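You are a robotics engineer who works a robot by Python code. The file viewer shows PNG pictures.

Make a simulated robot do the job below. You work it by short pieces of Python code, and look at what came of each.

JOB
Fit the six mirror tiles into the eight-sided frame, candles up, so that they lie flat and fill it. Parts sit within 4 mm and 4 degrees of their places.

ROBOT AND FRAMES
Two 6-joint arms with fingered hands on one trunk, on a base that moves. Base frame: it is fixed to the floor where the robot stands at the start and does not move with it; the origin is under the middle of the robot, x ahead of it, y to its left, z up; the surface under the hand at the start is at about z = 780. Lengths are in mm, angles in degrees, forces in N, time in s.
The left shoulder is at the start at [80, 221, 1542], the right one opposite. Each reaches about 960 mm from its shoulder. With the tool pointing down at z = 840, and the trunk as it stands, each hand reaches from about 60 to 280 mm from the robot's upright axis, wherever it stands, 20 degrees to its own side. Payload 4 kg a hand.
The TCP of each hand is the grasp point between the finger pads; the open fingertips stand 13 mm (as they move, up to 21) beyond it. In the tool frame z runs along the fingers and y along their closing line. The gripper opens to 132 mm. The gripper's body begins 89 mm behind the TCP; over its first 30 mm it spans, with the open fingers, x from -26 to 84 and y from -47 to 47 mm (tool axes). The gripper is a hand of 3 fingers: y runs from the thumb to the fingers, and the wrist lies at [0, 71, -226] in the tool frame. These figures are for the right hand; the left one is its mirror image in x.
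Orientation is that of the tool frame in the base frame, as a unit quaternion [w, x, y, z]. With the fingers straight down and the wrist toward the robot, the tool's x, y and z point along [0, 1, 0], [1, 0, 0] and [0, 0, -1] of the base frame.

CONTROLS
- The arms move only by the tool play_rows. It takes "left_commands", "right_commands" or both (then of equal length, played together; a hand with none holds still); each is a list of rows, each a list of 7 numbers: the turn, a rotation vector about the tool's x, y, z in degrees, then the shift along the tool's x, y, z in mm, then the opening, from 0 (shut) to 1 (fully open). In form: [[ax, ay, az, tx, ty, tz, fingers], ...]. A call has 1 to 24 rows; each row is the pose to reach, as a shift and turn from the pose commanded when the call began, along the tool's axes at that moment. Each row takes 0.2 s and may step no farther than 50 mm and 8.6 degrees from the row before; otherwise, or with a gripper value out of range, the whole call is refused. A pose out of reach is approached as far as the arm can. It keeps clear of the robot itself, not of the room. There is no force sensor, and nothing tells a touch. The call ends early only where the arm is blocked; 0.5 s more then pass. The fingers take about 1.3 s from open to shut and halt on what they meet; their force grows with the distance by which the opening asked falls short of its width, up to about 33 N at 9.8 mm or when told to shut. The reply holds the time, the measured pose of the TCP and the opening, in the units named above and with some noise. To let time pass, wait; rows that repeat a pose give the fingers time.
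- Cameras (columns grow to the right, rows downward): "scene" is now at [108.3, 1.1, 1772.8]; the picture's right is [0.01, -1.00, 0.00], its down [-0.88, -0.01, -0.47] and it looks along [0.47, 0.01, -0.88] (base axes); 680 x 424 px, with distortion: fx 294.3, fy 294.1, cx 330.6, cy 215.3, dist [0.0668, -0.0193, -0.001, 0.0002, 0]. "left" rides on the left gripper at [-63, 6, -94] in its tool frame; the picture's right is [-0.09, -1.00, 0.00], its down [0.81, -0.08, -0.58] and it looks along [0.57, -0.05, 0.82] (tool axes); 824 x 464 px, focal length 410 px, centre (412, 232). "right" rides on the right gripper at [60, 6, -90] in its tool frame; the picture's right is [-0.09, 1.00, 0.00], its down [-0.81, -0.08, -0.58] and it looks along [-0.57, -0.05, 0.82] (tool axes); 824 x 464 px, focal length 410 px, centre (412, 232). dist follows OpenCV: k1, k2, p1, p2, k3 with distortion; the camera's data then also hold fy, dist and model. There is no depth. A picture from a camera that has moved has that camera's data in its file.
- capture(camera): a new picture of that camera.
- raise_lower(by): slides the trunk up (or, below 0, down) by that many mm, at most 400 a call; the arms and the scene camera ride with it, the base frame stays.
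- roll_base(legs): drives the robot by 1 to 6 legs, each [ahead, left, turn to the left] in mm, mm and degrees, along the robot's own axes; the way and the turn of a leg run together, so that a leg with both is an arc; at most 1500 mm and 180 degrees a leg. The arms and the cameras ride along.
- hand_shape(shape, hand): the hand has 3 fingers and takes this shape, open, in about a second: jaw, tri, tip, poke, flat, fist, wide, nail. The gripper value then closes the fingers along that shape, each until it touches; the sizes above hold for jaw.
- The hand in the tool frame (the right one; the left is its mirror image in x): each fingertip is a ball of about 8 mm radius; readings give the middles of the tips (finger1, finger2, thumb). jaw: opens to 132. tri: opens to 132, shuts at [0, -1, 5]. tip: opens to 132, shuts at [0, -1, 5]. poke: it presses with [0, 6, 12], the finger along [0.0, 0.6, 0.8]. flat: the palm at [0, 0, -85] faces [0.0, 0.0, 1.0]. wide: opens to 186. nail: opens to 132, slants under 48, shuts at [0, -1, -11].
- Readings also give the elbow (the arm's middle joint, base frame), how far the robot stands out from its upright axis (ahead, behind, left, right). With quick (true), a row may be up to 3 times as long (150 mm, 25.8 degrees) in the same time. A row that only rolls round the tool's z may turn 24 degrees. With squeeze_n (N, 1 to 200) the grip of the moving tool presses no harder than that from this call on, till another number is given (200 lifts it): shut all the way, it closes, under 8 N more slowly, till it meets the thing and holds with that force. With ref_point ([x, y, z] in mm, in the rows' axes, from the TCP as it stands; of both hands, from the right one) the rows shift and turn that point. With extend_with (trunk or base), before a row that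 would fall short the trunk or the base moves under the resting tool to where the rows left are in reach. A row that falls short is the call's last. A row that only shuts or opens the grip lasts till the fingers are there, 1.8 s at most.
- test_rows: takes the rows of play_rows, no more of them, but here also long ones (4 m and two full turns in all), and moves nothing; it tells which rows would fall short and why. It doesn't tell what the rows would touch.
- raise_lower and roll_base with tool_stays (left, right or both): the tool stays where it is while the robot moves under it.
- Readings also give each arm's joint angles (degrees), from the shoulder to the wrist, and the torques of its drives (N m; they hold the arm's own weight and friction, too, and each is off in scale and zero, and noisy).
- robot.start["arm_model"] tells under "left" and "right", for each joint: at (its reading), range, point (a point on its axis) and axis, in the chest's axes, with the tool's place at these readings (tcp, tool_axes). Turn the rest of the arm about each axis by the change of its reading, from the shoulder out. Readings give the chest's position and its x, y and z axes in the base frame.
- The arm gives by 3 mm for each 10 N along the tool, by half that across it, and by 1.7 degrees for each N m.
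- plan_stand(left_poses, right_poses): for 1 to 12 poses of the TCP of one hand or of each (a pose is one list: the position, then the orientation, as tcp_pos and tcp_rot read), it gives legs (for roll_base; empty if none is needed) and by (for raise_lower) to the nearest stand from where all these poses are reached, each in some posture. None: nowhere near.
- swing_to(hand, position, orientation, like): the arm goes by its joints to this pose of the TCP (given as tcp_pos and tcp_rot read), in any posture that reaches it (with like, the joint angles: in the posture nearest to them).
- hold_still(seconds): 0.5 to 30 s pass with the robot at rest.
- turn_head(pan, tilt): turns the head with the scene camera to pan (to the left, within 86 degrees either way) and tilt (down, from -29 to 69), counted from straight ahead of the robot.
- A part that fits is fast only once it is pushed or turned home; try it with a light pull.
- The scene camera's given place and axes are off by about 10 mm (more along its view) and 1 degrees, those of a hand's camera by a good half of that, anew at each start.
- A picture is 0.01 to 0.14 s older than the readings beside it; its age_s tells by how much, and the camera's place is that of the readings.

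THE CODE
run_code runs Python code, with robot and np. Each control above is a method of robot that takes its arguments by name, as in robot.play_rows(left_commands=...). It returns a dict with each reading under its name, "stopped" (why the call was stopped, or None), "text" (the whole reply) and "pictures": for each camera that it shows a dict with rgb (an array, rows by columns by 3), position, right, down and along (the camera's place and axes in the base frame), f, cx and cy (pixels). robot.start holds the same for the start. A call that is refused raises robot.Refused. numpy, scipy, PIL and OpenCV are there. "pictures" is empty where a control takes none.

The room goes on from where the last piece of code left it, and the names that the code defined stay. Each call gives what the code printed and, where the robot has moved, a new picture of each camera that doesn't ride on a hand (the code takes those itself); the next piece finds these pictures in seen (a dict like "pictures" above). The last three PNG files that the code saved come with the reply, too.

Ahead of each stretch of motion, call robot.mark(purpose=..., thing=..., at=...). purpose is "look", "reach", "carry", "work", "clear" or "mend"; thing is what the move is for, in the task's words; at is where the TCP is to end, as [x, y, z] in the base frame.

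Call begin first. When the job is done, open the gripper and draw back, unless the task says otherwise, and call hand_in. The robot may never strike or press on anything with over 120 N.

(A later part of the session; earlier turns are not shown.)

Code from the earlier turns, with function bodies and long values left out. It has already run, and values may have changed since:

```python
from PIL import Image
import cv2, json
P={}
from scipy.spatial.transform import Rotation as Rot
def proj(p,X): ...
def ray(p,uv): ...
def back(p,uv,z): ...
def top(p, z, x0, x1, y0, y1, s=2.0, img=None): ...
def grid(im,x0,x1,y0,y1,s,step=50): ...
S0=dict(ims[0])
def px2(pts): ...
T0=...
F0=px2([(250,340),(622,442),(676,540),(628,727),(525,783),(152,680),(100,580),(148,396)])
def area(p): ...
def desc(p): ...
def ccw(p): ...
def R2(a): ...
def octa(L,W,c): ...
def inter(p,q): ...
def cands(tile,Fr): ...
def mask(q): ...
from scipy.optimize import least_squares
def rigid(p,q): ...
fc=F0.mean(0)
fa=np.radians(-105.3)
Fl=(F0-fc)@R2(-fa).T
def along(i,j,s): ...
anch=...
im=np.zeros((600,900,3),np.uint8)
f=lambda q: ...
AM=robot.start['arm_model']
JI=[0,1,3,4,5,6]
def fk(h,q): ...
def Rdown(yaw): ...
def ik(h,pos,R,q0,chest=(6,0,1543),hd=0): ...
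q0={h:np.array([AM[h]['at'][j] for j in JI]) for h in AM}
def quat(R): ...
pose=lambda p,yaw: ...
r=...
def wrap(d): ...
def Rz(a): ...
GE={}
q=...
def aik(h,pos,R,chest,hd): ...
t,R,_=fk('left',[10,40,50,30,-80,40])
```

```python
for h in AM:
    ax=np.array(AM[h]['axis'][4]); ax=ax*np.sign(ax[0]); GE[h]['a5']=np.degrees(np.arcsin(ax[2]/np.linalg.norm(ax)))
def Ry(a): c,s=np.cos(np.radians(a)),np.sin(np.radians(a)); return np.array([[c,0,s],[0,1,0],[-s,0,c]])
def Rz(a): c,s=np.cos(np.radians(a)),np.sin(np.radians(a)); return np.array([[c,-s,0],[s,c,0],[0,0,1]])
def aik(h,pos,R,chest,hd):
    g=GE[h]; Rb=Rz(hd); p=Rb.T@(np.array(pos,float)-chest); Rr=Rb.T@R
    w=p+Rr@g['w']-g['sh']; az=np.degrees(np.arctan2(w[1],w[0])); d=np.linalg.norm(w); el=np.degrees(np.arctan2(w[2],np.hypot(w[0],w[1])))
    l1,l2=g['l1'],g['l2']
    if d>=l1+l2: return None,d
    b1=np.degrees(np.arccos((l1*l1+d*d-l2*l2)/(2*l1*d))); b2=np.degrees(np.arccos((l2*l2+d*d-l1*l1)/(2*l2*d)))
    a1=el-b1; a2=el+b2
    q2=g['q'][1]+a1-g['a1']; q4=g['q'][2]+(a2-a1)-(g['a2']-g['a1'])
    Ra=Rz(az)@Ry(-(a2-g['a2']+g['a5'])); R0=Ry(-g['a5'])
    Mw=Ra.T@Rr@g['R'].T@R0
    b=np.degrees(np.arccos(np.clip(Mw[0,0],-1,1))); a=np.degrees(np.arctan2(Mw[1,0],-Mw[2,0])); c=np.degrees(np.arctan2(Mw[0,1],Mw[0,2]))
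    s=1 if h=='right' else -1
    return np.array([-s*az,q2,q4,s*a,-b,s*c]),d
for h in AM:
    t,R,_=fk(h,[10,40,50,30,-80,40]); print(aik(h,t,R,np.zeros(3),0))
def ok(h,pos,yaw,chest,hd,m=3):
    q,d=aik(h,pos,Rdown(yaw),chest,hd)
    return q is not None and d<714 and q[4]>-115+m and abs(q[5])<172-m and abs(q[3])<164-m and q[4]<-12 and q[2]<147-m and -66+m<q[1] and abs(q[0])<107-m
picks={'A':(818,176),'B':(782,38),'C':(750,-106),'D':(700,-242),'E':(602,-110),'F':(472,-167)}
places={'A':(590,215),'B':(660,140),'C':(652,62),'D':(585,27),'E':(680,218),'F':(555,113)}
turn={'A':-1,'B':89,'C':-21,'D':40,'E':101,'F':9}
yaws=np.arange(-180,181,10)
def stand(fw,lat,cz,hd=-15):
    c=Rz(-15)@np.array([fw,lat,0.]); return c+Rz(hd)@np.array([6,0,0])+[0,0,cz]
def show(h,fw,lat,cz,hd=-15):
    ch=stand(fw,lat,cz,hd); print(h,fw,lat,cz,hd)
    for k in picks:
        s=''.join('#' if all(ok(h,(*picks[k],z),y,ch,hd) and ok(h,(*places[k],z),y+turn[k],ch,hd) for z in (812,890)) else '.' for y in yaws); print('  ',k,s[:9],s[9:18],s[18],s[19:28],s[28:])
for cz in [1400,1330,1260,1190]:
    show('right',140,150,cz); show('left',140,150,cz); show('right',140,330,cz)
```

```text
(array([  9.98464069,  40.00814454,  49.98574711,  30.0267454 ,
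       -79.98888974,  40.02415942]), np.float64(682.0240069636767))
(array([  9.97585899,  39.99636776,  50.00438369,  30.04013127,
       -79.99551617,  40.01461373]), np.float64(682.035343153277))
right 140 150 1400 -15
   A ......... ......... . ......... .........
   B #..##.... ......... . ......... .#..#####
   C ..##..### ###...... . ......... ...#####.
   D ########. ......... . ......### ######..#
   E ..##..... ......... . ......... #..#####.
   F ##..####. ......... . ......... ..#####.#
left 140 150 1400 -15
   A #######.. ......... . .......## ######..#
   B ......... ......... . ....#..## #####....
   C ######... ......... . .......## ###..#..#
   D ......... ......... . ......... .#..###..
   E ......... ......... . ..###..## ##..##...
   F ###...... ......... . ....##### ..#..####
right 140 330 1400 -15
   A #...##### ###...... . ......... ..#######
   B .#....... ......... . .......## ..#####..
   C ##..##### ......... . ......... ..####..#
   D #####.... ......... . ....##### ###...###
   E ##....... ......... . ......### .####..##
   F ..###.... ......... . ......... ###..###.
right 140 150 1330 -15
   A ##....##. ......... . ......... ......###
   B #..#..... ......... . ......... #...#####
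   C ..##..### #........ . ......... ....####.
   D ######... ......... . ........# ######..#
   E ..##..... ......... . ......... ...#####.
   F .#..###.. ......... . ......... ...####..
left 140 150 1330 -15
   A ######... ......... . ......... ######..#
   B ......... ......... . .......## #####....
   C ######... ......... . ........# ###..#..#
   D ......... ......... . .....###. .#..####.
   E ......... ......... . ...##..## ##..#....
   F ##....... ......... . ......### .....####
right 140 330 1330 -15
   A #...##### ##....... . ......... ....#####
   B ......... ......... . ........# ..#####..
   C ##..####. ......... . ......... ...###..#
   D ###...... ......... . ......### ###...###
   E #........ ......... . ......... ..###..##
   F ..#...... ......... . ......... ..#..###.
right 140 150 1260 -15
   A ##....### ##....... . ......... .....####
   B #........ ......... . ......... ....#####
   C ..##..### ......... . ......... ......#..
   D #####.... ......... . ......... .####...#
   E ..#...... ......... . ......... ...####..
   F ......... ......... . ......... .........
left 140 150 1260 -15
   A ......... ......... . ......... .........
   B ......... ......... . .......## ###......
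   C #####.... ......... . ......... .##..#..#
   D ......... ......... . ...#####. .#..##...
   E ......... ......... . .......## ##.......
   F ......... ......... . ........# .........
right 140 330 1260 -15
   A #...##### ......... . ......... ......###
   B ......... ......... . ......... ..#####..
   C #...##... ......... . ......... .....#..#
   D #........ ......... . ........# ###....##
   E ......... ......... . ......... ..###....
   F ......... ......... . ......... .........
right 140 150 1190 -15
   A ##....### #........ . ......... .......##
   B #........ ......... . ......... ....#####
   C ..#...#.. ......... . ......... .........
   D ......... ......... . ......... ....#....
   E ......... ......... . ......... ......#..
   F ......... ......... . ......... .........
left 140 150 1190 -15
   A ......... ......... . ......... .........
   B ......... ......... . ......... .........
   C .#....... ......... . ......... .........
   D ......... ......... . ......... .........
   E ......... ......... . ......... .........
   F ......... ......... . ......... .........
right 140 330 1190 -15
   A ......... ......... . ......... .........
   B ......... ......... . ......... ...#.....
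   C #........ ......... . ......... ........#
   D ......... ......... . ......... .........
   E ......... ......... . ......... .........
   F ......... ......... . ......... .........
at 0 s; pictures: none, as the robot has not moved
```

```python
def margin(h,pos,yaw,chest,hd):
    q,d=aik(h,pos,Rdown(yaw),chest,hd)
    if q is None: return -50,None
    return min((718-d)/2,q[4]+115,172-abs(q[5]),(-q[4]-15),164-abs(q[3]),144-q[2]),q
def best(h,k,ch,hd,zs=(812,880)):
    out=[]
    for y in np.arange(-180,180,10):
        m=99;qs=[]
        for p,yy in ((picks[k],y),(places[k],y+turn[k])):
            for z in zs:
                mm,q=margin(h,(*p,z),yy,ch,hd); m=min(m,mm); qs.append(q)
                if m<-5: break
            if m<-5: break
        if m>=-5 and abs(qs[0][5]-qs[-1][5])<200: out.append((m,y))
    return max(out) if out else (-9,0)
res=[]
for fw in [110,150]:
  for lat in [50,120,190,260,330,400]:
    for cz in [1470,1430,1390,1350,1310]:
        ch=stand(fw,lat,cz)
        b={h:{k:best(h,k,ch,-15) for k in picks} for h in AM}
        res.append((min(max(b[h][k][0] for h in AM) for k in picks),min(b['right'][k][0] for k in picks),min(b['left'][k][0] for k in picks),fw,lat,cz,b))
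for key in [0,1,2]:
    print('key',key)
    for r in sorted(res,key=lambda r:-r[key])[:5]:
        print(np.round(r[:6]),{h[0]:{k:(round(v[0]),int(v[1])) for k,v in r[6][h].items()} for h in AM})
```

```text
key 0
[  17.   -9.   -9.  150.  190. 1470.] {'l': {'A': (28, 100), 'B': (7, 160), 'C': (12, 120), 'D': (-9, 0), 'E': (20, 40), 'F': (32, 70)}, 'r': {'A': (-9, 0), 'B': (17, -150), 'C': (28, 150), 'D': (39, -160), 'E': (14, 90), 'F': (25, -130)}}
[  14.   14.   -9.  150.  260. 1430.] {'l': {'A': (24, -160), 'B': (6, 40), 'C': (7, 110), 'D': (-9, 0), 'E': (11, 30), 'F': (29, 70)}, 'r': {'A': (18, 170), 'B': (14, 90), 'C': (26, -120), 'D': (30, -160), 'E': (18, -170), 'F': (17, -140)}}
[  14.   -9.   -9.  110.  260. 1470.] {'l': {'A': (26, -180), 'B': (5, 160), 'C': (-9, 0), 'D': (-9, 0), 'E': (14, 140), 'F': (14, 90)}, 'r': {'A': (-9, 0), 'B': (14, -160), 'C': (27, 140), 'D': (29, -170), 'E': (16, 80), 'F': (25, 120)}}
[  14.   -9.    8.  150.  120. 1430.] {'l': {'A': (22, -130), 'B': (8, 50), 'C': (26, 110), 'D': (10, 140), 'E': (19, 50), 'F': (22, 80)}, 'r': {'A': (-9, 0), 'B': (14, -140), 'C': (24, -100), 'D': (36, -150), 'E': (10, 100), 'F': (21, -120)}}
[  14.   14.   -9.  150.  400. 1470.] {'l': {'A': (26, 170), 'B': (0, 140), 'C': (-9, 0), 'D': (-9, 0), 'E': (-9, 0), 'F': (-9, 0)}, 'r': {'A': (29, 150), 'B': (14, 70), 'C': (27, -140), 'D': (29, 170), 'E': (22, 170), 'F': (23, 100)}}
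key 1
[  14.   14.   -9.  150.  260. 1430.] {'l': {'A': (24, -160), 'B': (6, 40), 'C': (7, 110), 'D': (-9, 0), 'E': (11, 30), 'F': (29, 70)}, 'r': {'A': (18, 170), 'B': (14, 90), 'C': (26, -120), 'D': (30, -160), 'E': (18, -170), 'F': (17, -140)}}
[  14.   14.   -9.  150.  400. 1470.] {'l': {'A': (26, 170), 'B': (0, 140), 'C': (-9, 0), 'D': (-9, 0), 'E': (-9, 0), 'F': (-9, 0)}, 'r': {'A': (29, 150), 'B': (14, 70), 'C': (27, -140), 'D': (29, 170), 'E': (22, 170), 'F': (23, 100)}}
[  13.   13.    2.  150.  190. 1390.] {'l': {'A': (17, -140), 'B': (4, 50), 'C': (21, -170), 'D': (2, 130), 'E': (15, 40), 'F': (20, 70)}, 'r': {'A': (13, -180), 'B': (13, 100), 'C': (21, -110), 'D': (28, 110), 'E': (14, -160), 'F': (15, -130)}}
[  11.   11.   -9.  150.  330. 1470.] {'l': {'A': (33, -180), 'B': (5, 150), 'C': (-9, 0), 'D': (-9, 0), 'E': (4, 130), 'F': (-9, 0)}, 'r': {'A': (22, 170), 'B': (11, 90), 'C': (28, -130), 'D': (33, -170), 'E': (22, -180), 'F': (21, 110)}}
[  11.   11.   -9.  150.  400. 1430.] {'l': {'A': (31, 90), 'B': (4, 140), 'C': (-9, 0), 'D': (-9, 0), 'E': (-9, 0), 'F': (-9, 0)}, 'r': {'A': (27, -110), 'B': (11, 80), 'C': (25, -140), 'D': (27, -180), 'E': (17, 170), 'F': (18, -170)}}
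key 2
[  13.   -9.   13.  150.   50. 1470.] {'l': {'A': (29, -120), 'B': (13, 60), 'C': (27, 120), 'D': (15, 150), 'E': (21, 60), 'F': (27, 90)}, 'r': {'A': (-9, 0), 'B': (-9, 0), 'C': (19, 170), 'D': (39, -140), 'E': (-9, 0), 'F': (30, -110)}}
[  11.   -9.   11.  110.   50. 1430.] {'l': {'A': (27, 130), 'B': (11, 60), 'C': (27, 120), 'D': (13, 150), 'E': (17, 60), 'F': (23, 90)}, 'r': {'A': (-9, 0), 'B': (-9, 0), 'C': (19, 170), 'D': (35, -140), 'E': (-9, 0), 'F': (27, -120)}}
[   8.   -9.    8.  150.   50. 1430.] {'l': {'A': (23, -120), 'B': (8, 60), 'C': (29, -150), 'D': (25, 160), 'E': (19, 60), 'F': (21, 90)}, 'r': {'A': (-9, 0), 'B': (1, -150), 'C': (27, 160), 'D': (38, 130), 'E': (1, 110), 'F': (23, -110)}}
[  14.   -9.    8.  150.  120. 1430.] {'l': {'A': (22, -130), 'B': (8, 50), 'C': (26, 110), 'D': (10, 140), 'E': (19, 50), 'F': (22, 80)}, 'r': {'A': (-9, 0), 'B': (14, -140), 'C': (24, -100), 'D': (36, -150), 'E': (10, 100), 'F': (21, -120)}}
[   7.   -9.    7.  110.   50. 1390.] {'l': {'A': (21, 130), 'B': (7, 60), 'C': (25, -150), 'D': (22, 160), 'E': (14, 60), 'F': (18, 90)}, 'r': {'A': (-9, 0), 'B': (-1, -150), 'C': (26, 160), 'D': (34, 130), 'E': (1, 110), 'F': (21, -120)}}
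at 0 s; pictures: none, as the robot has not moved
```

```python
def ranges(h,k,ch,hd=-15,zs=(812,880),mm0=6):
    s=''
    for y in range(0,360,10):
        m=99;qs=[]
        for p,yy in ((picks[k],y),(places[k],y+turn[k])):
            for z in zs:
                mm,q=margin(h,(*p,z),yy,ch,hd); m=min(m,mm); qs.append(q)
        if m<mm0 or qs[0][5]*qs[-1][5]<0 and abs(qs[0][5]-qs[-1][5])>170: s+='.'
        else: s+=('+' if qs[0][5]>0 else '-') if m<14 else ('P' if qs[0][5]>0 else 'M')
        if y%90==80: s+=' '
    return s
for st in [(150,190,1470),(150,190,1420),(150,130,1440),(150,250,1440)]:
    ch=stand(*st); print(st,'  0         90        180       270')
    for k in picks: print(' ',k,'L',ranges('left',k,ch),' R',ranges('right',k,ch))
n=Rz(-15)[:,0]
print('wall',back(S0,[(440,236),(470,246)],0)@n, 'table back',back(S0,[(275,116),(370,137)],778)@n,'front',back(S0,[(422,291),(77,194),(250,243)],778)@n)
print('rightcam: table front, back',back(P['right'],[(112,214),(92,150)],775)@n)
```

```text
(150, 190, 1470)   0         90        180       270
  A L ......++P PPPPPP... MMMMMM--. .........   R ......... ......... ......... ......... 
  B L .....+... .......-. ......... .........   R ......... ......... ...P++... ......... 
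  C L ......... .+++..... ......... .........   R ......... ...-MMMM. ......PPP ++....... 
  D L ......... ......... ......... .........   R ......--M MMMMMM... PPPPPPP+. ......... 
  E L .++PP+... .....M--. ......... .........   R ........- M-....... .+....... ......... 
  F L ...++PPPP +....-MMM MMM--.... .........   R ......... ..-MMM-.. ....PPP+. ......... 
(150, 190, 1420)   0         90        180       270
  A L .......++ PPPPPP... MMMMMM-.. .........   R ......... ......... .-....... ......... 
  B L ....+.... ......... ......... .........   R ......... .-....... ...+..... ......... 
  C L .......++ PPP+..... M--...... .........   R ......... ....-MMM. ......PPP ++....... 
  D L ......... ......... ......... .........   R .......-- MMMMM-... +PPPPP+.. ......... 
  E L ..++P.... .....-... ......... .........   R ......... --....... .+P++.... ......... 
  F L ....++PPP +....-MMM MM--..... .........   R ......... ...-MM-.. ....PP+.. ......... 
(150, 130, 1440)   0         90        180       270
  A L ........+ PPPPPPP.. -MMMMMM-. .........   R ......... ......... ......... ......... 
  B L .....+... ......... ......... .........   R ......... ......... ...+P+... ......... 
  C L ........+ PPPP..... -MM--.... .........   R ......... ....-MMM- ......+PP P++...... 
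  D L ......... ......... ......... .........   R .......-- MMMMMM-.. .PPPPPP++ ......... 
  E L ...+PP... .....-M-. ......... .........   R ......... --....... ......... ......... 
  F L .....+PPP P.....-MM MM--..... .........   R ......... ..--MMMM. ....+PPP+ ......... 
(150, 250, 1440)   0         90        180       270
  A L ......+PP PPPP+...- MMMMM-... .........   R ......... .......-- M....++.. ......... 
  B L ......... ......... ......... .........   R ......... --....... ..++..... ......... 
  C L ......... ..+...... ......... .........   R ......... ...-MMM-. .....+PPP ++....... 
  D L ......... ......... ......... .........   R ......-MM MMMMM...+ PPPPP++.. ......... 
  E L ...++.... ....--... ......... .........   R ........- M........ +PP+..... ......... 
  F L ...+PPPPP +...-MMMM --....... .........   R ......... ..-MM-... ...+P++.. ......... 
wall [1050.48975636 1031.97671918] table back [1035.58221096 1032.21036356] front [416.92310469 432.70236182 420.14661318]
rightcam: table front, back [443.30569824 442.39822664]
at 0 s; pictures: none, as the robot has not moved
```

```python
from scipy.spatial.transform import Slerp
def qR(q): return Rot.from_quat([q[1],q[2],q[3],q[0]]).as_matrix()
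def read(n=4):
    rs=[robot.capture(camera='left') for i in range(n)]
    out={}
    for h in ('left','right'):
        out[h]=(np.mean([r[h+'_tcp_pos'] for r in rs],0),Rot.from_matrix([qR(r[h+'_tcp_rot']) for r in rs]).mean().as_matrix())
    out['last']=rs[-1]; out['rs']=rs
    return out
def yawof(R): return np.degrees(np.arctan2(R[1,1],R[0,1]))
def tiltof(R): return np.degrees(np.arccos(-R[2,2]))
def ease(n,a=0.25):
    t=(np.arange(n*20)+.5)/(n*20); v=np.minimum(1,np.minimum(t,1-t)/a); s=np.cumsum(v); s/=s[-1]; return s[19::20]
def torows(p0,R0,poses,g):
    g=np.broadcast_to(g,(len(poses),))
    return [[*map(float,np.degrees(Rot.from_matrix(R0.T@R).as_rotvec())),*map(float,R0.T@(np.asarray(p)-p0)),float(gg)] for (p,R),gg in zip(poses,g)]
def line(p0,R0,p1,R1,n,a=0.25):
    sl=Slerp([0,1],Rot.from_matrix([R0,R1])); return [(p0+(np.asarray(p1)-p0)*s,sl(min(s,1)).as_matrix()) for s in ease(n,a)]
def steps(p0,R0,poses):
    ps=[(p0,R0)]+list(poses)
    return max(np.linalg.norm(a[0]-b[0]) for a,b in zip(ps,ps[1:])),max(np.degrees(Rot.from_matrix(a[1].T@b[1]).magnitude()) for a,b in zip(ps,ps[1:]))
for st in [(150,200,1445),(160,200,1445),(160,220,1440),(160,200,1460)]:
    ch=stand(*st); print(st)
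    for k in picks: print(' ',k,ranges('left' if k=='A' else 'right',k,ch,zs=(812,885)))
ch=stand(155,205,1445)
for z in (930,960,990):
    print(z,'L',[(y,round(margin('left',(818,176,z),y,ch,-15)[0])) for y in (80,100,120,140)],'R',[(y,round(margin('right',(740,-150,z),y,ch,-15)[0])) for y in (-100,-120,-140,-160)])
rd=read(8)
for h in ('left','right'):
    print(h,np.std([r[h+'_tcp_pos'] for r in rd['rs']],0),np.std([r[h+'_tcp_rot'] for r in rd['rs']],0))
print([r['robot x, y, heading'] for r in rd['rs']][:3], rd['last']['clock'])
```

```text
(150, 200, 1445)
  A .......+P PPPPP+... MMMMMM-.. ......... 
  B ......... ......... ...++.... ......... 
  C ......... ...--MMM. .....+PPP P+....... 
  D .......-M MMMMM-... PPPPPP++. ......... 
  E ......... --....... .+P+..... ......... 
  F ......... ..-MMM-.. ....PP++. ......... 
(160, 200, 1445)
  A .......+P PPPPP+... MMMMMM-.. ......... 
  B ......... .-....... ...++.... ......... 
  C ......... ....-MMM. ......PPP P+....... 
  D .......-M MMMMMM... PPPPPP++. ......... 
  E ......... --....... .+P++.... ......... 
  F ......... ..--MM-.. ....PP++. ......... 
(160, 220, 1440)
  A .......+P PPPPP+..- MMMMM-... ......... 
  B ......... --....... ...+..... ......... 
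  C ......... ....-MM-. .....+PPP ++....... 
  D .......-M MMMMM-... PPPPPP+.. ......... 
  E ......... --....... .PP++.... ......... 
  F ......... ..--MM... ....PP+.. ......... 
(160, 200, 1460)
  A .......+P PPPPP+... MMMMMM-.. ......... 
  B ......... ......... ...P+.... ......... 
  C ......... ...--MMM. ......PPP P++...... 
  D .......-M MMMMMM... PPPPPPP+. ......... 
  E ........- --....... .+++..... ......... 
  F ......... ..-MMM-.. ....PPP+. ......... 
930 L [(80, 15), (100, 26), (120, 36), (140, 15)] R [(-100, 11), (-120, 23), (-140, 33), (-160, 24)]
960 L [(80, 12), (100, 22), (120, 32), (140, 14)] R [(-100, 8), (-120, 19), (-140, 29), (-160, 22)]
990 L [(80, 8), (100, 19), (120, 28), (140, 13)] R [(-100, 5), (-120, 15), (-140, 25), (-160, 21)]
Traceback (most recent call last):
  File "code11", line 29, in <module>
    rd=read(8)
  File "code11", line 8, in read
    out[h]=(np.mean([r[h+'_tcp_pos'] for r in rs],0),Rot.from_matrix([qR(r[h+'_tcp_rot']) for r in rs]).mean().as_matrix())
                     ~^^^^^^^^^^^^^^
KeyError: 'left_tcp_pos'
at 0 s; pictures: none, as the robot has not moved
```

```python
r=robot.capture(camera='left'); print(r.keys(), r['text'])
st=robot.start
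cur={h:(np.array(st[h+'_tcp_pos']),qR(st[h+'_tcp_rot'])) for h in ('left','right')}
FW,LAT,CZ=155,200,1450
Bp=Rz(-15)@np.array([FW,LAT,0.]); dz=CZ-1543
def pre(p,yaw): return Rz(15)@(np.array(p,float)-Bp)+[0,0,-dz], Rdown(yaw+15)
tl=pre((815,178,965),105); tr=pre((735,-150,990),-125)
print(tl[0],tr[0],Bp)
n=20
L=line(*cur['left'],*tl,n); Rr=line(*cur['right'],*tr,n)
print(steps(*cur['left'],L),steps(*cur['right'],Rr))
for h,ps in (('left',L),('right',Rr)):
    print(h,[None if (q:=aik(h,p,R,np.array([6,0,1543]),0)[0]) is None else int(q[4]) for p,R in ps])
r=robot.test_rows(left_commands=torows(*cur['left'],L,1),right_commands=torows(*cur['right'],Rr,1)); print(r['text'])
```

```text
dict_keys(['stopped', 'text', 'taken', 'pictures']) taken
[ 586.1597584   182.87231884 1058.        ] [ 593.77833909 -154.65687579 1083.        ] [201.4823121  153.06821327   0.        ]
(np.float64(10.244408512401012), np.float64(8.146514920128041)) (np.float64(7.753347696064722), np.float64(7.33333868413152))
left [-103, -104, -105, -106, -108, -109, -109, -109, -108, -107, -105, -104, -101, -99, -97, -94, -92, -91, -90, -90]
right [None, None, -115, -118, -120, -122, -122, -121, -120, -118, -116, -113, -110, -107, -104, -101, -99, -97, -96, -96]
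right hand would fall short: row 3, 4, 5, 6, 7, 8, 9, 10, 11, 12, 13, 14, 15, 16, 17, 18, 19, 20 (row 3: joint 5 at its end (1 is at the shoulder); short by 6.0 mm and 4.0 degrees; another posture of the arm reaches the last pose; with extend_with the robot looks for a place from which the rows are in reach)
left fingertips at the last pose, as now bent (base frame): [[559.0, 253.0, 1054.0], [538.0, 241.0, 1054.0], [623.0, 118.0, 1055.0]]
right fingertips at the last pose, as now bent (base frame): [[576.0, -228.0, 1081.0], [553.0, -220.0, 1080.0], [616.0, -84.0, 1082.0]]
at 0 s; pictures: scene
```

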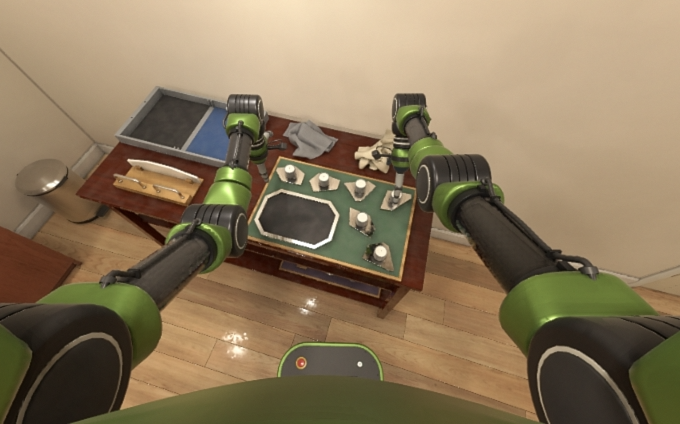

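```python
def grab(c,n=4):
    ps=[robot.capture(camera=c)['pictures'][c] for i in range(n)]
    p=dict(ps[-1]); p['rgb']=np.mean([q['rgb'] for q in ps],0).round().astype(np.uint8)
    for k in ('position','right','down','along'): p[k]=np.mean([q[k] for q in ps],0)
    p['cam']=c; return p
V={'s0':S0,'l0':grab('left'),'r0':grab('right')}; S0['cam']='scene'
n=21
L=line(*cur['left'],*tl,n); Rr=line(*cur['right'],*tr,n)
ss=ease(n)
Rr=[(p,Ry(-16*np.sin(np.pi*s**0.75))@R) for (p,R),s in zip(Rr,ss)]
print(steps(*cur['left'],L),steps(*cur['right'],Rr))
print([None if (q:=aik('right',p,R,np.array([6,0,1543]),0)[0]) is None else int(q[4]) for p,R in Rr])
lc,rc=torows(*cur['left'],L,1),torows(*cur['right'],Rr,1)
r=robot.test_rows(left_commands=lc,right_commands=rc); print(r['text'])
if 'fall short' not in r['text'].replace('no row would fall short','') and steps(*cur['right'],Rr)[1]<8.6:
    robot.mark(purpose='reach',thing='mirror tiles',at=[815,178,965])
    r=robot.play_rows(left_commands=lc,right_commands=rc); print(r['text'])
```

```text
(np.float64(9.75657953561996), np.float64(7.758585638217178)) (np.float64(7.384140662918772), np.float64(7.324786828870438))
[-113, -117, -119, -120, -120, -119, -118, -116, -114, -113, -111, -108, -106, -104, -102, -100, -98, -97, -97, -96, -96]
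right hand would fall short: row 2, 3, 4, 5, 6, 7, 8, 9, 10, 11, 12, 13, 14, 15, 16, 17, 18, 19, 20, 21 (row 2: joint 5 at its end (1 is at the shoulder); short by 4.0 mm and 3.0 degrees; another posture of the arm reaches the last pose; with extend_with the robot looks for a place from which the rows are in reach)
left fingertips at the last pose, as now bent (base frame): [[559.0, 253.0, 1054.0], [538.0, 241.0, 1054.0], [623.0, 118.0, 1055.0]]
right fingertips at the last pose, as now bent (base frame): [[576.0, -228.0, 1081.0], [553.0, -220.0, 1080.0], [616.0, -84.0, 1082.0]]
at 0 s; pictures: scene
```

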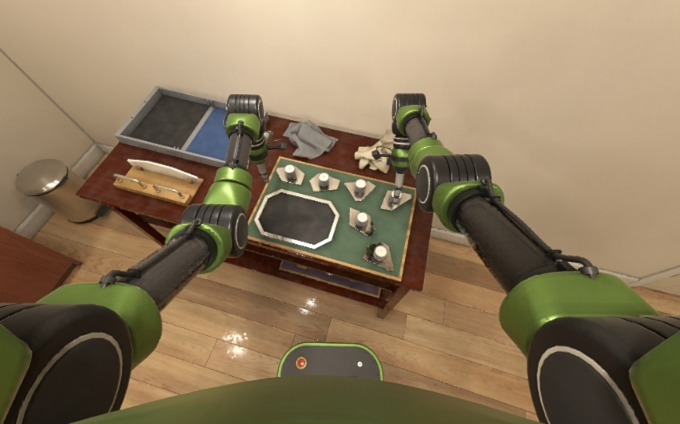

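```python
def jpath(h,p0,R0,p1,R1,n,chest,hd,qs=None,a=0.25):
    qa=aik(h,p0,R0,chest,hd)[0] if qs is None else qs; qb=aik(h,p1,R1,chest,hd)[0]
    Rb=Rz(hd)
    def F(q): t,R,_=fk(h,q); return Rb@t+chest,Rb@R
    (pa,Ra),(pb,Rb_)=F(qa),F(qb)
    ea=Rot.from_matrix(R0@Ra.T).as_rotvec(); eb=Rot.from_matrix(R1@Rb_.T).as_rotvec()
    out=[]
    for s in ease(n,a):
        p,R=F(qa+(qb-qa)*s); out.append((p+(p0-pa)*(1-s)+(p1-pb)*s,Rot.from_rotvec(ea*(1-s)+eb*s).as_matrix()@R))
    return out
Rr=jpath('right',*cur['right'],*tr,n,np.array([6.3,0,1543]),0,qs=q0['right'])
print(steps(*cur['right'],Rr)); print([p.round().tolist() for p,R in Rr[::3]],[round(tiltof(R)) for p,R in Rr[::3]])
lc,rc=torows(*cur['left'],L,1),torows(*cur['right'],Rr,1)
r=robot.test_rows(left_commands=lc,right_commands=rc); print(r['text']); print(r.keys())
if 'would fall short:' not in r['text'] and steps(*cur['right'],Rr)[1]<8.6:
    robot.mark(purpose='reach',thing='mirror tiles',at=[815,178,965])
    r=robot.play_rows(left_commands=lc,right_commands=rc); print(r['text'])
```

```text
(np.float64(17.337491732849738), np.float64(7.62536955940272))
code11:12: RuntimeWarning: invalid value encountered in arccos
  def tiltof(R): return np.degrees(np.arccos(-R[2,2]))
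Traceback (most recent call last):
  File "code14", line 13, in <module>
    print(steps(*cur['right'],Rr)); print([p.round().tolist() for p,R in Rr[::3]],[round(tiltof(R)) for p,R in Rr[::3]])
                                                                                   ~~~~~^^^^^^^^^^^
ValueError: cannot convert float NaN to integer
at 0 s; pictures: none, as the robot has not moved
```

```python
def tiltof(R): return np.degrees(np.arccos(np.clip(-R[2,2],-1,1)))
print([p.round().tolist() for p,R in Rr[::3]],[round(tiltof(R)) for p,R in Rr[::3]])
lc,rc=torows(*cur['left'],L,1),torows(*cur['right'],Rr,1)
r=robot.test_rows(left_commands=lc,right_commands=rc); print(r['text']); print(r.keys())
if 'would fall short:' not in r['text'] and steps(*cur['right'],Rr)[1]<8.6:
    robot.mark(purpose='reach',thing='mirror tiles',at=[586,183,1058])
    r=robot.play_rows(left_commands=lc,right_commands=rc); print(r['text'])
```

```text
[[655.0, -195.0, 992.0], [670.0, -200.0, 991.0], [684.0, -208.0, 998.0], [680.0, -210.0, 1012.0], [659.0, -202.0, 1032.0], [626.0, -180.0, 1057.0], [599.0, -159.0, 1078.0]] [0, 6, 14, 18, 16, 9, 2]
every row is in reach
left fingertips at the last pose, as now bent (base frame): [[559.0, 253.0, 1054.0], [538.0, 241.0, 1054.0], [623.0, 118.0, 1055.0]]
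right fingertips at the last pose, as now bent (base frame): [[576.0, -228.0, 1081.0], [553.0, -220.0, 1080.0], [616.0, -84.0, 1082.0]]
dict_keys(['stopped', 'text', 'every row is in reach', 'left fingertips at the last pose, as now bent (base frame)', 'right fingertips at the last pose, as now bent (base frame)', 'pictures'])
clock: 5.7
left_tcp_pos: [584.1, 184.1, 1058.3]
left_tcp_rot: [0.001, -0.26, 0.966, -0.002]
left_gripper_width: 131.7
left_shape: jaw
left_fingertips: [[-12.0, 74.0, 4.6], [11.7, 74.0, 4.8], [0.6, -75.2, 4.7]]
left_joint angles: [3.0, 15.4, 0.0, 97.0, 35.1, -91.0, 124.5]
left_joint torques: [2.31, 13.35, 1.89, 4.34, 0.35, 0.14, 0.21]
left_elbow: [216.9, 225.5, 1193.9]
right_tcp_pos: [590.5, -154.5, 1086.3]
right_tcp_rot: [0.0, 0.985, -0.172, 0.002]
right_gripper_width: 131.9
right_shape: jaw
right_fingertips: [[12.0, 74.5, 5.2], [-12.8, 74.1, 5.6], [-0.1, -75.2, 3.8]]
right_joint angles: [0.1, 18.7, 0.0, 96.9, 37.5, -97.5, 120.9]
right_joint torques: [-3.08, 14.54, -1.07, 6.42, -0.01, -0.28, 0.18]
right_elbow: [237.3, -223.7, 1199.2]
left joints allow a turn about the tool's z of: [40.0, -40.0]
right joints allow a turn about the tool's z of: [50.0, -30.0]
trunk travel left (down, up): [-795.0, 45.0]
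robot x, y, heading: [0.4, -3.9, -0.2]
stands out: [674.0, 290.0, 301.0, 293.0]
chest position: [4.8, 1.0, 1542.1]
chest axes: [[1.0, 0.0, -0.0027], [0.0, 1.0, -0.0001], [0.0027, 0.0001, 1.0]]
head pan, tilt: [0.8, 62.0]
at 6 s; pictures: scene
```

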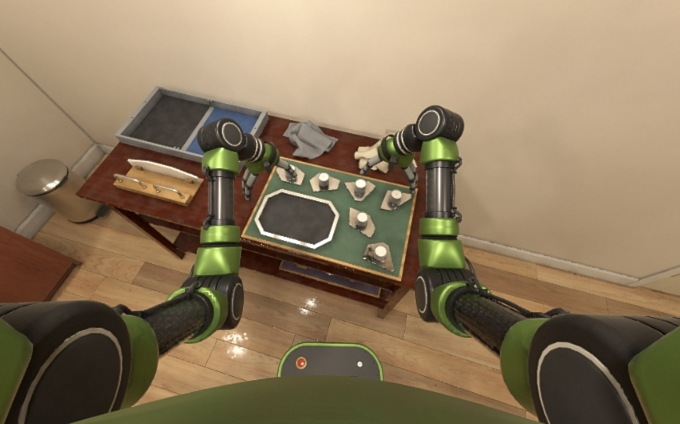

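```python
def keep(name,c,r):
    p=grab(c); p['r']={k:v for k,v in r.items() if k not in('pictures','text')}; V[name]=p; return p
keep('l1','left',r); keep('r1','right',r); keep('s1','scene',r)
robot.mark(purpose='reach',thing='mirror tiles',at=[815,178,965])
r=robot.roll_base(legs=[[180,178,-15]]); print(r['text'])
keep('l2','left',r); keep('r2','right',r); keep('s2','scene',r)
if r['stopped'] is None:
    r=robot.raise_lower(by=-92); print(r['text'])
    keep('l3','left',r); keep('r3','right',r); keep('s3','scene',r)
    for k in ('l3','r3','r2'): Image.fromarray(V[k]['rgb']).save(k+'.png')
```

```text
clock: 8.4
left_tcp_pos: [816.9, 177.6, 1059.7]
left_tcp_rot: [0.001, -0.132, 0.991, -0.002]
left_gripper_width: 131.7
left_shape: jaw
left_fingertips: [[-12.0, 74.0, 4.6], [11.7, 74.0, 4.8], [0.6, -75.2, 4.7]]
left_joint angles: [3.0, 15.4, 0.0, 97.1, 35.1, -91.0, 124.5]
left_joint torques: [2.39, 13.88, 1.91, 4.28, 0.21, 0.29, 0.18]
left_elbow: [472.1, 313.6, 1188.8]
right_tcp_pos: [732.4, -152.4, 1086.9]
right_tcp_rot: [0.001, 0.954, -0.299, 0.001]
right_gripper_width: 131.9
right_shape: jaw
right_fingertips: [[12.0, 74.5, 5.2], [-12.8, 74.1, 5.6], [-0.1, -75.2, 3.8]]
right_joint angles: [0.1, 18.7, 0.0, 97.0, 37.5, -97.5, 120.9]
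right_joint torques: [-3.09, 15.51, -1.08, 5.96, 0.03, -0.11, 0.13]
right_elbow: [377.4, -126.2, 1199.2]
trunk travel left (down, up): [-795.0, 45.0]
robot x, y, heading: [202.5, 147.4, -15.0]
stands out: [673.0, 290.0, 300.0, 293.0]
chest position: [208.2, 149.2, 1542.0]
chest axes: [[0.9664, -0.2571, -0.0019], [0.2571, 0.9664, 0.0004], [0.0017, -0.0009, 1.0]]
head pan, tilt: [0.8, 62.0]
clock: 10.0
left_tcp_pos: [818.2, 178.0, 967.8]
left_tcp_rot: [0.001, -0.132, 0.991, -0.002]
left_gripper_width: 131.7
left_shape: jaw
left_fingertips: [[-12.0, 74.0, 4.6], [11.7, 74.0, 4.8], [0.6, -75.2, 4.7]]
left_joint angles: [3.0, 15.4, 0.0, 97.2, 35.1, -91.1, 124.6]
left_joint torques: [2.31, 13.49, 1.91, 4.34, 0.39, 0.21, 0.18]
left_elbow: [471.6, 315.2, 1098.5]
right_tcp_pos: [734.5, -151.1, 994.5]
right_tcp_rot: [0.001, 0.954, -0.299, 0.001]
right_gripper_width: 131.9
right_shape: jaw
right_fingertips: [[12.0, 74.5, 5.2], [-12.8, 74.1, 5.6], [-0.1, -75.2, 3.8]]
right_joint angles: [0.1, 18.7, 0.0, 97.1, 37.5, -97.7, 121.1]
right_joint torques: [-3.08, 14.69, -1.08, 6.23, 0.05, -0.15, 0.15]
right_elbow: [373.2, -123.8, 1108.8]
trunk travel left (down, up): [-703.0, 137.0]
robot x, y, heading: [202.5, 147.4, -15.0]
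stands out: [674.0, 290.0, 301.0, 292.0]
chest position: [208.1, 148.6, 1449.2]
chest axes: [[0.9664, -0.257, -0.0033], [0.257, 0.9664, -0.0001], [0.0032, -0.0008, 1.0]]
head pan, tilt: [0.8, 62.0]
at 10 s; pictures: scene, l3.png, r3.png, r2.png
```

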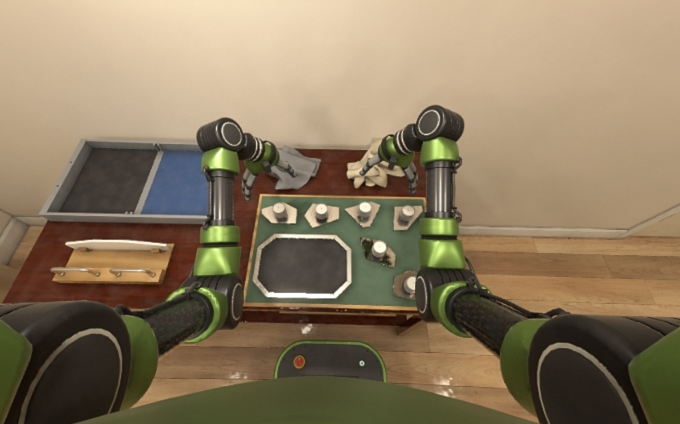

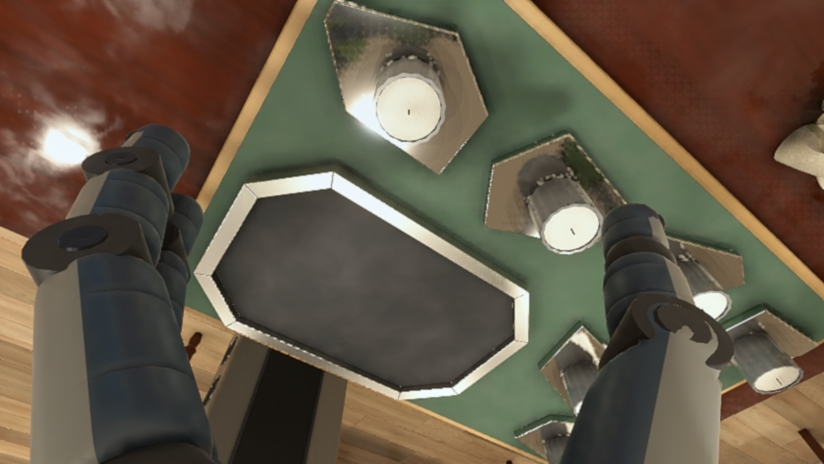

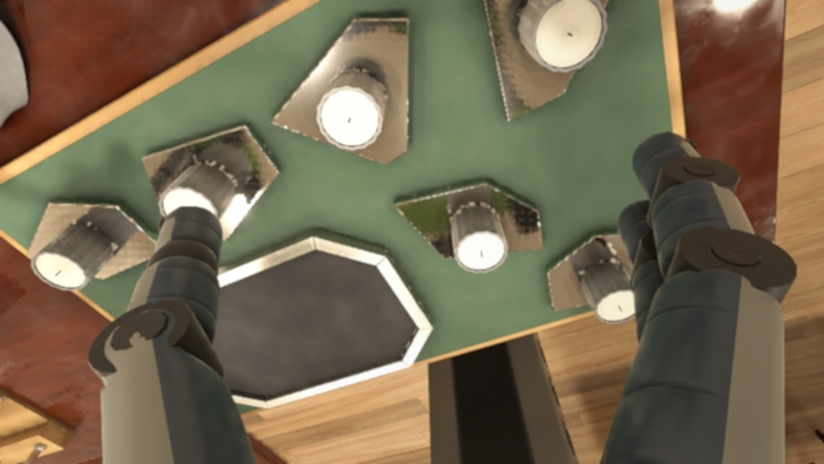

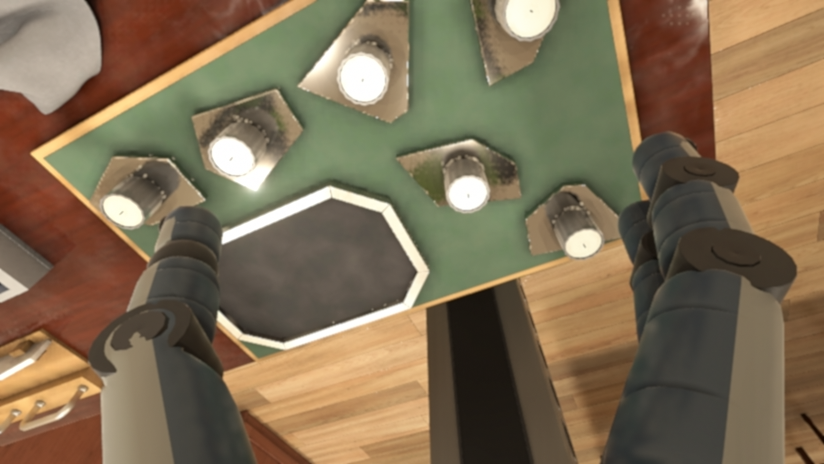

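```python
def zoom(p,x0,y0,x1,y1,s,name=None,ticks=True,draw=None):
    M=np.array([[s,0,-x0*s],[0,s,-y0*s]],float)
    im=cv2.warpAffine(p['rgb'],M,(int((x1-x0)*s),int((y1-y0)*s)),flags=cv2.INTER_CUBIC)
    if draw: draw(im,lambda uv:(np.asarray(uv)-[x0,y0])*s)
    if name: Image.fromarray(im).save(name)
    return im
print([robot.capture(camera='left')['pictures']['left']['position'].tolist() for i in range(4)])
zoom(V['l3'],300,0,640,260,4,'a.png'); zoom(V['l3'],185,160,545,410,4,'b.png')
Image.fromarray(np.vstack([np.hstack([V['l1']['rgb'],V['r1']['rgb']]),np.hstack([V['l2']['rgb'],V['r0']['rgb']])])).save('c.png')
```

```text
[[878.2, 199.3, 1060.8], [878.2, 199.3, 1060.8], [878.2, 199.3, 1060.8], [878.2, 199.3, 1060.8]]
at 10 s; pictures: a.png, b.png, c.png
```

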